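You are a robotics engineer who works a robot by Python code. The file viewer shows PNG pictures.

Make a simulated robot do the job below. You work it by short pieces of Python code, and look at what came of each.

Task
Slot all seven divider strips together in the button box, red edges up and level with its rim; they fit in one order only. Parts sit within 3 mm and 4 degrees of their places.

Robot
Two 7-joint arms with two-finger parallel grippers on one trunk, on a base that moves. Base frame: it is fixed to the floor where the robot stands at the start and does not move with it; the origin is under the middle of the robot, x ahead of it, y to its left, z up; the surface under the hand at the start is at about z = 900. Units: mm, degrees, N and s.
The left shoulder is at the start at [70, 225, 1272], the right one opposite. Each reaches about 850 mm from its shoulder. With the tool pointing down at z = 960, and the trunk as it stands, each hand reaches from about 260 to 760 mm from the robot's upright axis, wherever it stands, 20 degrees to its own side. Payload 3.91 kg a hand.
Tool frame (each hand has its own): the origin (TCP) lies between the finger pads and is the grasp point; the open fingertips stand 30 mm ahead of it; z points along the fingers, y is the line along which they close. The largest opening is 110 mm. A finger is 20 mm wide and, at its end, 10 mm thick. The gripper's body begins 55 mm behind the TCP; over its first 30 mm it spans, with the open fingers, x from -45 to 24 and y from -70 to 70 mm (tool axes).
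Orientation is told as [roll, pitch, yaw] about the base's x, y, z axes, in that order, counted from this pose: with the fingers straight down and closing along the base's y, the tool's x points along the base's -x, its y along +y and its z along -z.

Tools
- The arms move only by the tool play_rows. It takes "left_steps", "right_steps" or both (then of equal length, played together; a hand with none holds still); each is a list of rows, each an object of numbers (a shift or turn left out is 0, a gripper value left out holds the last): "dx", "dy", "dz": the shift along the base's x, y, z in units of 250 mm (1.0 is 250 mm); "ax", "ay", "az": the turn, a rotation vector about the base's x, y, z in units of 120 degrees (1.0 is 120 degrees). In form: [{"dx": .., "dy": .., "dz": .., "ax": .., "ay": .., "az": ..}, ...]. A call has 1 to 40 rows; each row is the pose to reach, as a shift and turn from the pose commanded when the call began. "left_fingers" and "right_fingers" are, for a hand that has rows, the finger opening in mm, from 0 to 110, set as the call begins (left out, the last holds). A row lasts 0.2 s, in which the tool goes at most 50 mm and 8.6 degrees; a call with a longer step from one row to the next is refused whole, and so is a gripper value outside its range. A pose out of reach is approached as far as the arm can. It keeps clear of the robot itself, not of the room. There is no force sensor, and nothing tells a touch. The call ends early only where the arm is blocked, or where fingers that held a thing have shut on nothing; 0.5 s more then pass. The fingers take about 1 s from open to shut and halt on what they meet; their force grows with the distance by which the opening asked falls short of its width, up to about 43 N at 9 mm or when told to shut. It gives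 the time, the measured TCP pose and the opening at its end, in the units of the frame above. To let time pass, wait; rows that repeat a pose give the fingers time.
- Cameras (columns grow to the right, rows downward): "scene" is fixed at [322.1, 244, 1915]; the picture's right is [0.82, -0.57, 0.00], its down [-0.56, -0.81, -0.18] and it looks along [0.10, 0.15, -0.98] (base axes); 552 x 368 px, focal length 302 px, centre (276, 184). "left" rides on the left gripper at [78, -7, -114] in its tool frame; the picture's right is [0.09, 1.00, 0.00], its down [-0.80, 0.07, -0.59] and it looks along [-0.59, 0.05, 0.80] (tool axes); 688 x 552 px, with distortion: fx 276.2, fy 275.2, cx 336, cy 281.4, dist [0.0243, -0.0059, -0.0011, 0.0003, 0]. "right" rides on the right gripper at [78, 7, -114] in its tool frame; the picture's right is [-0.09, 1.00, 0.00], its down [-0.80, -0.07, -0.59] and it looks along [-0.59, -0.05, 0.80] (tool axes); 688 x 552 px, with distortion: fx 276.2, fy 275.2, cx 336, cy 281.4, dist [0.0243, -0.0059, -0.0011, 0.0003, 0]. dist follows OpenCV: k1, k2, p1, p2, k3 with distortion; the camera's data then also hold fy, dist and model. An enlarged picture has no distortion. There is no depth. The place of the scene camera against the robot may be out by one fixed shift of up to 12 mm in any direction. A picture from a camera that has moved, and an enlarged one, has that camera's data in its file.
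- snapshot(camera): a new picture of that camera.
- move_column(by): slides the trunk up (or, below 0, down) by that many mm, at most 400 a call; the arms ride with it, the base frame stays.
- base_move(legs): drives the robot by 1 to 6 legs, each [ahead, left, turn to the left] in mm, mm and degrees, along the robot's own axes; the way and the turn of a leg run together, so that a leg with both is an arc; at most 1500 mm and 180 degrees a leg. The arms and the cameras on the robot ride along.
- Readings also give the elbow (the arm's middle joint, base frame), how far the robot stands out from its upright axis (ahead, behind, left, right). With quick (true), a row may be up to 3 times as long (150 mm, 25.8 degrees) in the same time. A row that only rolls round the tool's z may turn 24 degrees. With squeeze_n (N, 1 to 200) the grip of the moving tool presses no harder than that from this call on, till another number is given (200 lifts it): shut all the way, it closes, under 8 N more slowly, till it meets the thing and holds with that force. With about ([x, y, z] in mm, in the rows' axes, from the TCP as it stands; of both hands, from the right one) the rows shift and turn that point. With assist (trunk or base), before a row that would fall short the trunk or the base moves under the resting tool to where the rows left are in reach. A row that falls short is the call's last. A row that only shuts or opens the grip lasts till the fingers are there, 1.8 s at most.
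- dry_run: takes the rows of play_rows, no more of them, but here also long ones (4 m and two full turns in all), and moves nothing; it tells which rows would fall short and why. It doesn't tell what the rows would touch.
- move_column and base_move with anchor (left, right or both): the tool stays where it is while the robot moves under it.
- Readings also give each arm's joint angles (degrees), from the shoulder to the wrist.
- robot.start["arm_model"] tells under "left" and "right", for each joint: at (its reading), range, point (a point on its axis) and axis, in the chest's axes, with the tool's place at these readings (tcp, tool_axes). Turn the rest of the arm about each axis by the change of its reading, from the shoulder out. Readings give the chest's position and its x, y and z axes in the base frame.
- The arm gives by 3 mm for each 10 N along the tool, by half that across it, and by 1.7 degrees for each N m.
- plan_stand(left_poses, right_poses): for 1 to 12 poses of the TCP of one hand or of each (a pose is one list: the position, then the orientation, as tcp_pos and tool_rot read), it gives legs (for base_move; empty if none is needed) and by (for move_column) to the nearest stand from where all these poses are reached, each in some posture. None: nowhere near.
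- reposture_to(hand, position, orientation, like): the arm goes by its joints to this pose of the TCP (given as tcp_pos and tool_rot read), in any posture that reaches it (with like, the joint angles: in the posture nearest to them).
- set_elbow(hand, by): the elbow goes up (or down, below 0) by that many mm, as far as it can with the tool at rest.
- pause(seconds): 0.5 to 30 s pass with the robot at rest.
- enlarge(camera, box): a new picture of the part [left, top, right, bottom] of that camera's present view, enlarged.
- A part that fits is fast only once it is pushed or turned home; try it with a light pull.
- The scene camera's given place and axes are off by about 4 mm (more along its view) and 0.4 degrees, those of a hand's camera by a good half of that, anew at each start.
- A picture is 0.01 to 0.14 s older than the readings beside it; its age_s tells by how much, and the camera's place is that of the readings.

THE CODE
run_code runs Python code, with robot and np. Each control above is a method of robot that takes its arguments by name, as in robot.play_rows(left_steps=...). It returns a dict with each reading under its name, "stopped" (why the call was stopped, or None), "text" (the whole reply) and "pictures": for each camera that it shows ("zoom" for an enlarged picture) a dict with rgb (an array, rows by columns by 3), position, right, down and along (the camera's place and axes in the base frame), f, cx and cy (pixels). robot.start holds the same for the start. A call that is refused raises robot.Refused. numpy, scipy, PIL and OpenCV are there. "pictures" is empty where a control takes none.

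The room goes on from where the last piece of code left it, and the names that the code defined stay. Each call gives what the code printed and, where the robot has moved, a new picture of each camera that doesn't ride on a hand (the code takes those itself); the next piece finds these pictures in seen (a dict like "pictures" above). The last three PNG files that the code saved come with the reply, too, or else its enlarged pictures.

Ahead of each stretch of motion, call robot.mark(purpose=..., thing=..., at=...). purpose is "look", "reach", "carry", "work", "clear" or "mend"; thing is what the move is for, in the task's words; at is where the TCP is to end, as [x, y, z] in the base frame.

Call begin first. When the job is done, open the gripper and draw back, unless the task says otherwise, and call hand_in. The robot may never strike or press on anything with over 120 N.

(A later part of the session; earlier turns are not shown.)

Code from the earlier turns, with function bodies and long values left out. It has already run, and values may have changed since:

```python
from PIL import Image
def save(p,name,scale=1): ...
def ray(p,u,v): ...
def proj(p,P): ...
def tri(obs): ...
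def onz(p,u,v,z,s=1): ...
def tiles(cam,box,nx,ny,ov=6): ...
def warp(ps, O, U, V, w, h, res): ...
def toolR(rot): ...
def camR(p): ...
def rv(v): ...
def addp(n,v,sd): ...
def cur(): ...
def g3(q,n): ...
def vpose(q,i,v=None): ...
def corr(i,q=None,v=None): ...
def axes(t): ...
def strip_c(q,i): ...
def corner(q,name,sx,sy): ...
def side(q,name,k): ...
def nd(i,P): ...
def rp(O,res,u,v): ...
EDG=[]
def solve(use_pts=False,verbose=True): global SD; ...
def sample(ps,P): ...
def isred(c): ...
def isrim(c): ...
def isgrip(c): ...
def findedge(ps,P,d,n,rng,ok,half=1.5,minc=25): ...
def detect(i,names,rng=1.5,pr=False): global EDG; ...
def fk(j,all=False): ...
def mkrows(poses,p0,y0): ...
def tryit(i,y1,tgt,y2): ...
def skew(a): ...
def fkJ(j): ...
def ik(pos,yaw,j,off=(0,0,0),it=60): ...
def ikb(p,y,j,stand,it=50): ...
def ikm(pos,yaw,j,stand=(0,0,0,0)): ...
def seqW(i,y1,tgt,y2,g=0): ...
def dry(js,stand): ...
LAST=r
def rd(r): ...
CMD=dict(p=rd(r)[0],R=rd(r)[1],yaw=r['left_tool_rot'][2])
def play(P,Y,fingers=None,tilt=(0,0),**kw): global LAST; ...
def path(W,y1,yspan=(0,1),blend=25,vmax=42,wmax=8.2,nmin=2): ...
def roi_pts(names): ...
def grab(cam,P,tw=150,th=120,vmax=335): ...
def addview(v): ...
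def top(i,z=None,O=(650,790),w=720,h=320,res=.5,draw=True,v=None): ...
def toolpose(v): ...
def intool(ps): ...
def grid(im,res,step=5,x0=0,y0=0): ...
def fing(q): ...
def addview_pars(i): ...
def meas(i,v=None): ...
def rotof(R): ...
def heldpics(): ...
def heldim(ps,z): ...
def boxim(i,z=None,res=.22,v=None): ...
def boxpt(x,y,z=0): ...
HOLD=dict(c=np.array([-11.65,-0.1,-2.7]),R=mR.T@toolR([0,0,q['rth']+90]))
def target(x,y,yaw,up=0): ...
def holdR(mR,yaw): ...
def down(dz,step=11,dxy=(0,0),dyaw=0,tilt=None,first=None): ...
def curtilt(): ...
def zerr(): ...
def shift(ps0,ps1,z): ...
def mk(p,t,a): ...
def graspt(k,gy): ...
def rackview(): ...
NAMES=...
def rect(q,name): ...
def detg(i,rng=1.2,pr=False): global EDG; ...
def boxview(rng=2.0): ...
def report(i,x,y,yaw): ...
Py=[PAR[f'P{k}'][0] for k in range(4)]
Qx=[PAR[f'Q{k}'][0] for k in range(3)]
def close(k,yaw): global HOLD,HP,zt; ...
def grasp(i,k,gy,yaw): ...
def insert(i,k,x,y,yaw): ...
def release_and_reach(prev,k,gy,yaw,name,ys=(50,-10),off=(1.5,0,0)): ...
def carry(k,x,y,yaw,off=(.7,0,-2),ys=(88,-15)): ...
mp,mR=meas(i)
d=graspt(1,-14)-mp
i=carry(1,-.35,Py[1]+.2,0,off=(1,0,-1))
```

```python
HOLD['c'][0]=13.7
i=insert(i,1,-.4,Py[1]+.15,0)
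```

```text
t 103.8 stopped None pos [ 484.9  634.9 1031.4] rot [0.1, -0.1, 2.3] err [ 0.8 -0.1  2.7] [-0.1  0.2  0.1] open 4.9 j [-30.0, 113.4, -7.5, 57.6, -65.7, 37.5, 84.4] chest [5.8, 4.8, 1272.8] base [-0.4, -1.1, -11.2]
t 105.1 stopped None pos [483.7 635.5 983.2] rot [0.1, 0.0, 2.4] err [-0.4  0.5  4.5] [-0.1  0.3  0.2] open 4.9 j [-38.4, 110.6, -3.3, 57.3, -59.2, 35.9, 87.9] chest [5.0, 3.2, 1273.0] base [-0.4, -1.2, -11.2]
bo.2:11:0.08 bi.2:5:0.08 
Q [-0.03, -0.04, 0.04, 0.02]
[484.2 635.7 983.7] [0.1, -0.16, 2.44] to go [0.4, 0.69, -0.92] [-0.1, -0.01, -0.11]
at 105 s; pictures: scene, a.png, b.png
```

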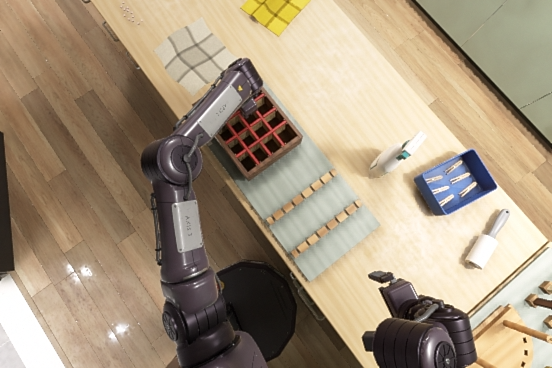

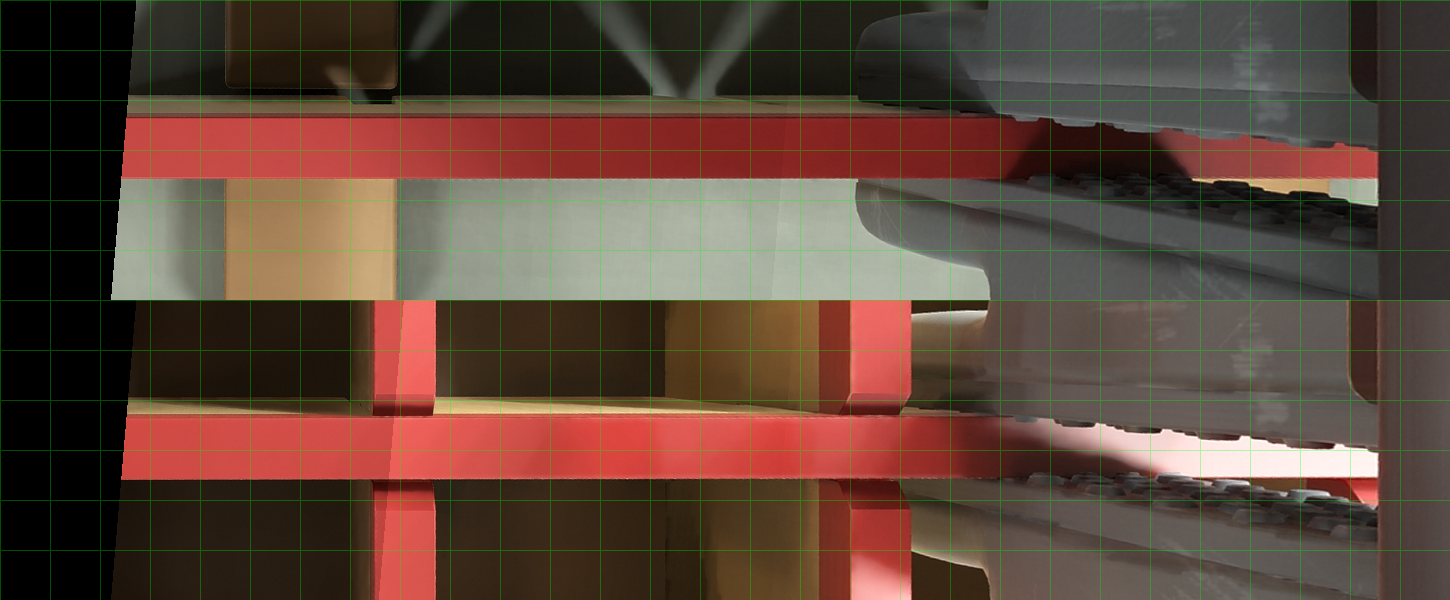

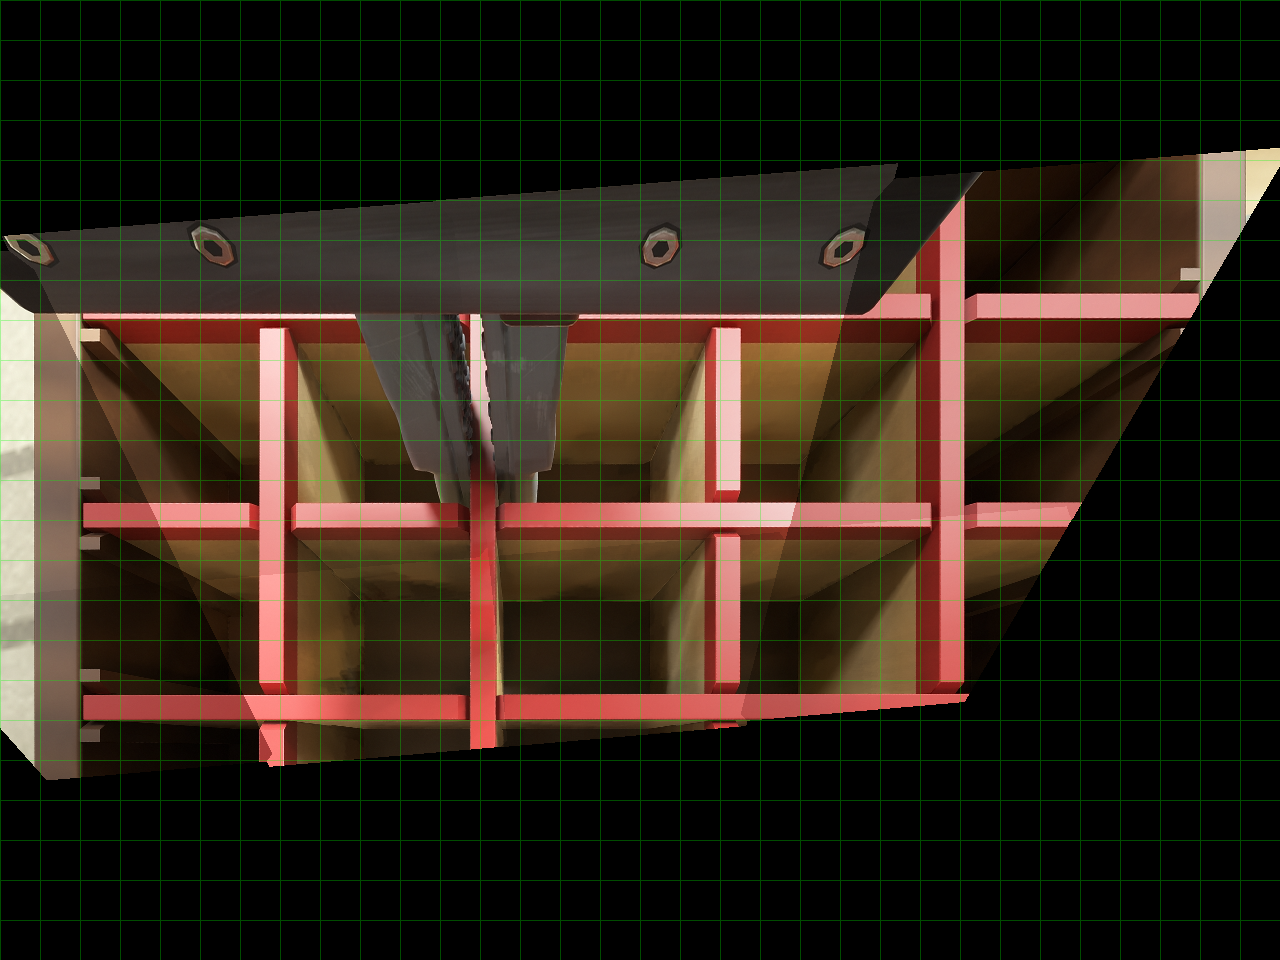

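```python
end=np.array([400.,335,1190])
mk('clear',NAMES[1],end)
play([CMD['p']],[CMD['yaw']],fingers=36,tilt=None)
up=CMD['p'].copy();up[2]=1065
P,Y=path([up,end],CMD['yaw'],blend=35);play(P,Y)
il=boxview()
isn=addview(grab('scene',roi_pts(['bo'])));detect(isn,['bo','bi'],1.5,True);detg(isn,1.,True);solve(verbose=False)
Image.fromarray(boxim(il,res=.25)).save('a.png');Image.fromarray(boxim(isn,res=.25)).save('b.png')
save(robot.enlarge(camera='left',box=[390,70,688,330])['pictures']['zoom'],'c.png',1.8)
q=cur();c0,ex,ey,_,_=rect(q,'bi')
for nm,cs,n,d,ts in (('short',Py,ey,ex,(-80,-32,18,72)),('long',Qx,ex,ey,(-110,-50,10,66,118))):
    for c in cs:
        out=[]
        for t in ts:
            Pm=c0+n*c+d*t+n*3.05;A=[];b=[]
            for j in (il,isn):
                s=findedge(corr(j),Pm,d,n,2.,lambda a,b:isred(a) and not isgrip(b),half=4)
                if s is not None:
                    o,_=vpose(q,j);A.append([1,(Pm-o)@n/(o[2]-Pm[2])]);b.append(s)
            out.append(np.linalg.solve(A,b).round(1).tolist() if len(b)==2 else None)
        print(nm,round(c),'[side offset, height over rim]',out)
```

```text
t 106.0 stopped None pos [483.  635.4 979.5] rot [0.1, 0.1, 2.4] err [-1.1  0.4  0.8] [-0.1  0.4  0.2] open 36.1 j [-38.2, 110.2, -3.4, 57.7, -59.1, 35.4, 87.9] chest [4.7, 3.4, 1272.8] base [-0.5, -1.2, -11.2]
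t 108.9 stopped None pos [ 398.   335.6 1190.5] rot [-0.2, 0.2, 2.3] err [-2.   0.6  0.5] [-0.2  0.2  0.1] open 36.1 j [17.7, 134.4, -6.5, 123.6, -75.6, 42.9, 132.9] chest [3.9, 2.5, 1271.1] base [-0.5, -1.2, -11.2]
bo.0:23:-0.32 bo.1:28:-0.01 bo.2:19:0.08 bo.3:14:0.09 bi.0:20:-0.12 bi.1:24:-0.13 bi.2:16:0.39 bi.3:10:-0.06 
P [0.16, 0.09, 0.03, 0.02, 0.11, 0.05, 0.04, 0.05, 0.14, 0.04, 0.11, 0.09, 0.13, 0.11]
Q [0.08, 0.04, 0.09, 0.05, 0.07, 0.06, 0.1, 0.06, 0.12, 0.07, 0.01]
bo.0:30:-0.20 bo.1:25:0.01 bo.2:22:0.28 bo.3:8:-0.06 bi.0:23:0.09 bi.1:26:-0.09 bi.2:19:-0.07 bi.3:9:0.21 
P [0.13, -0.02, 0.21, 0.0, 0.18, 0.05, 0.2, 0.07, 0.26, 0.07, 0.25, 0.15, 0.26, 0.1, 0.32, 0.18]
Q [0.0, -0.16, -0.02, -0.16, -0.01, -0.16, -0.01, -0.19]
short 92 [side offset, height over rim] [[0.3, 0.1], [0.1, 0.2], [0.0, 0.1], [-0.2, 0.3]]
short 40 [side offset, height over rim] [[-0.6, 0.2], [-0.6, 0.1], [-0.6, 0.2], [-0.5, 0.1]]
short -22 [side offset, height over rim] [[0.3, 0.1], [0.2, 0.1], [0.2, -0.0], [0.0, 0.0]]
short -78 [side offset, height over rim] [[0.3, -0.0], [0.2, 0.1], [0.2, -0.1], [0.2, -0.1]]
long -56 [side offset, height over rim] [[-0.1, -0.2], [-0.1, -0.4], [-0.2, -0.5], [-0.2, -0.5], [-0.3, -0.3]]
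long -8 [side offset, height over rim] [[-0.3, -0.2], [-0.3, -0.2], [-0.3, -0.3], [-0.3, -0.2], [-0.3, -0.3]]
long 44 [side offset, height over rim] [[-0.2, -0.1], [-0.1, -0.2], [-0.2, -0.1], [-0.3, 0.0], [-0.2, -0.1]]
at 109 s; pictures: scene, a.png, b.png, c.png
```

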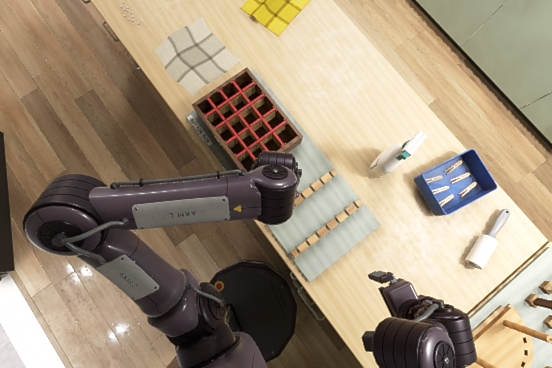

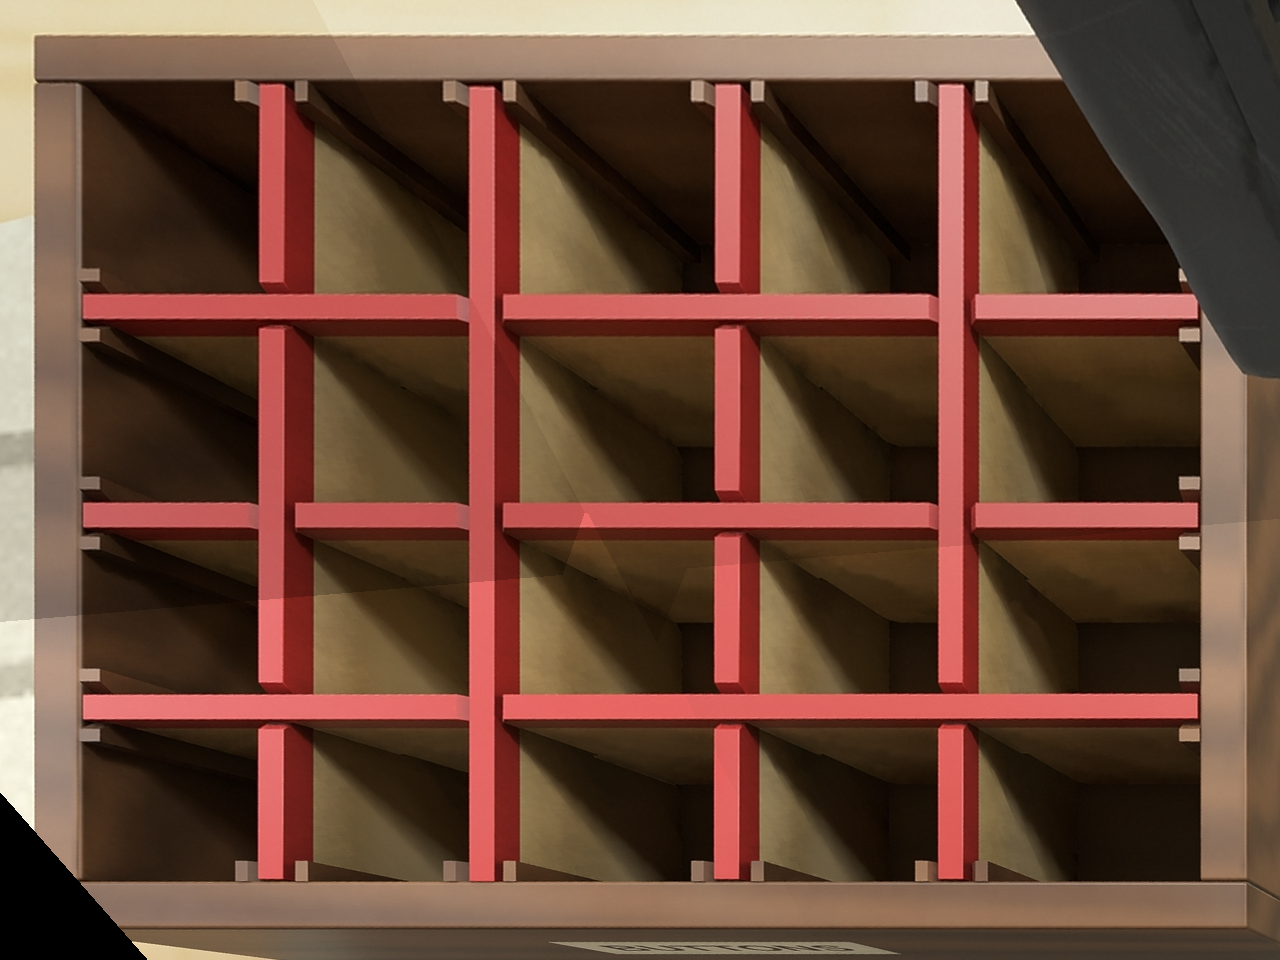

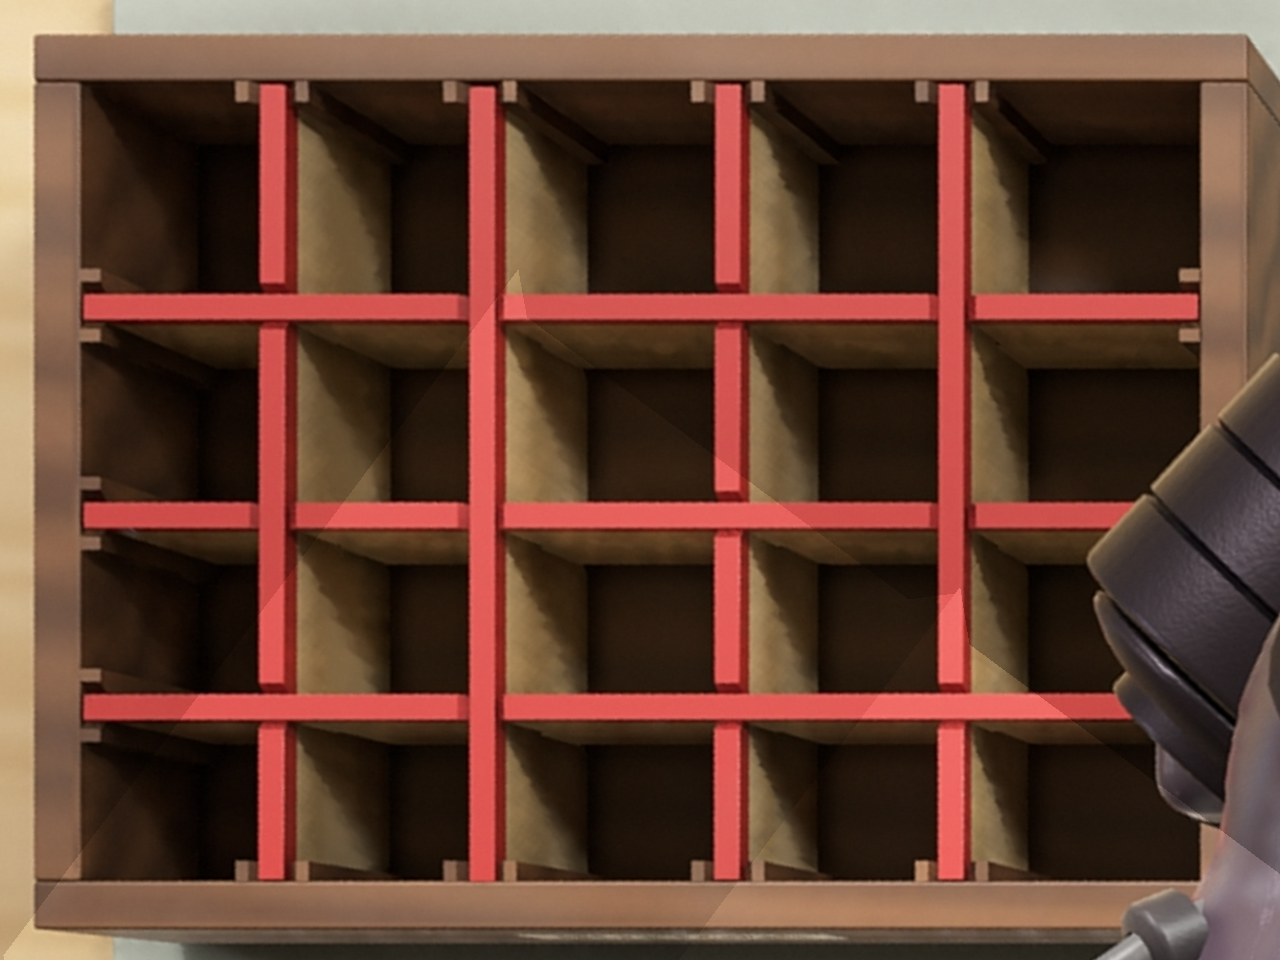

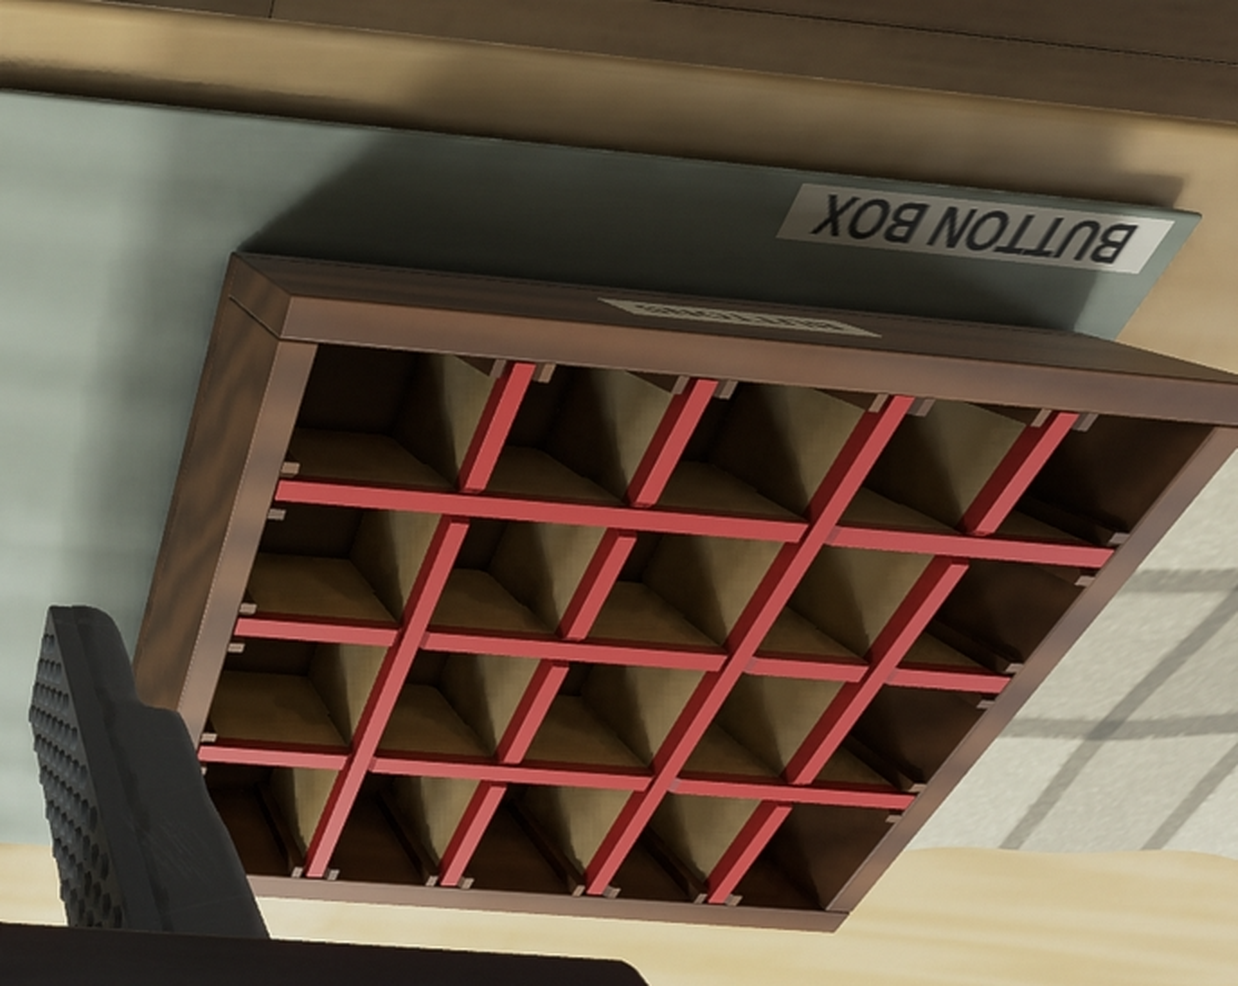

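Request:
hand_in()

```text
Handed in.
```

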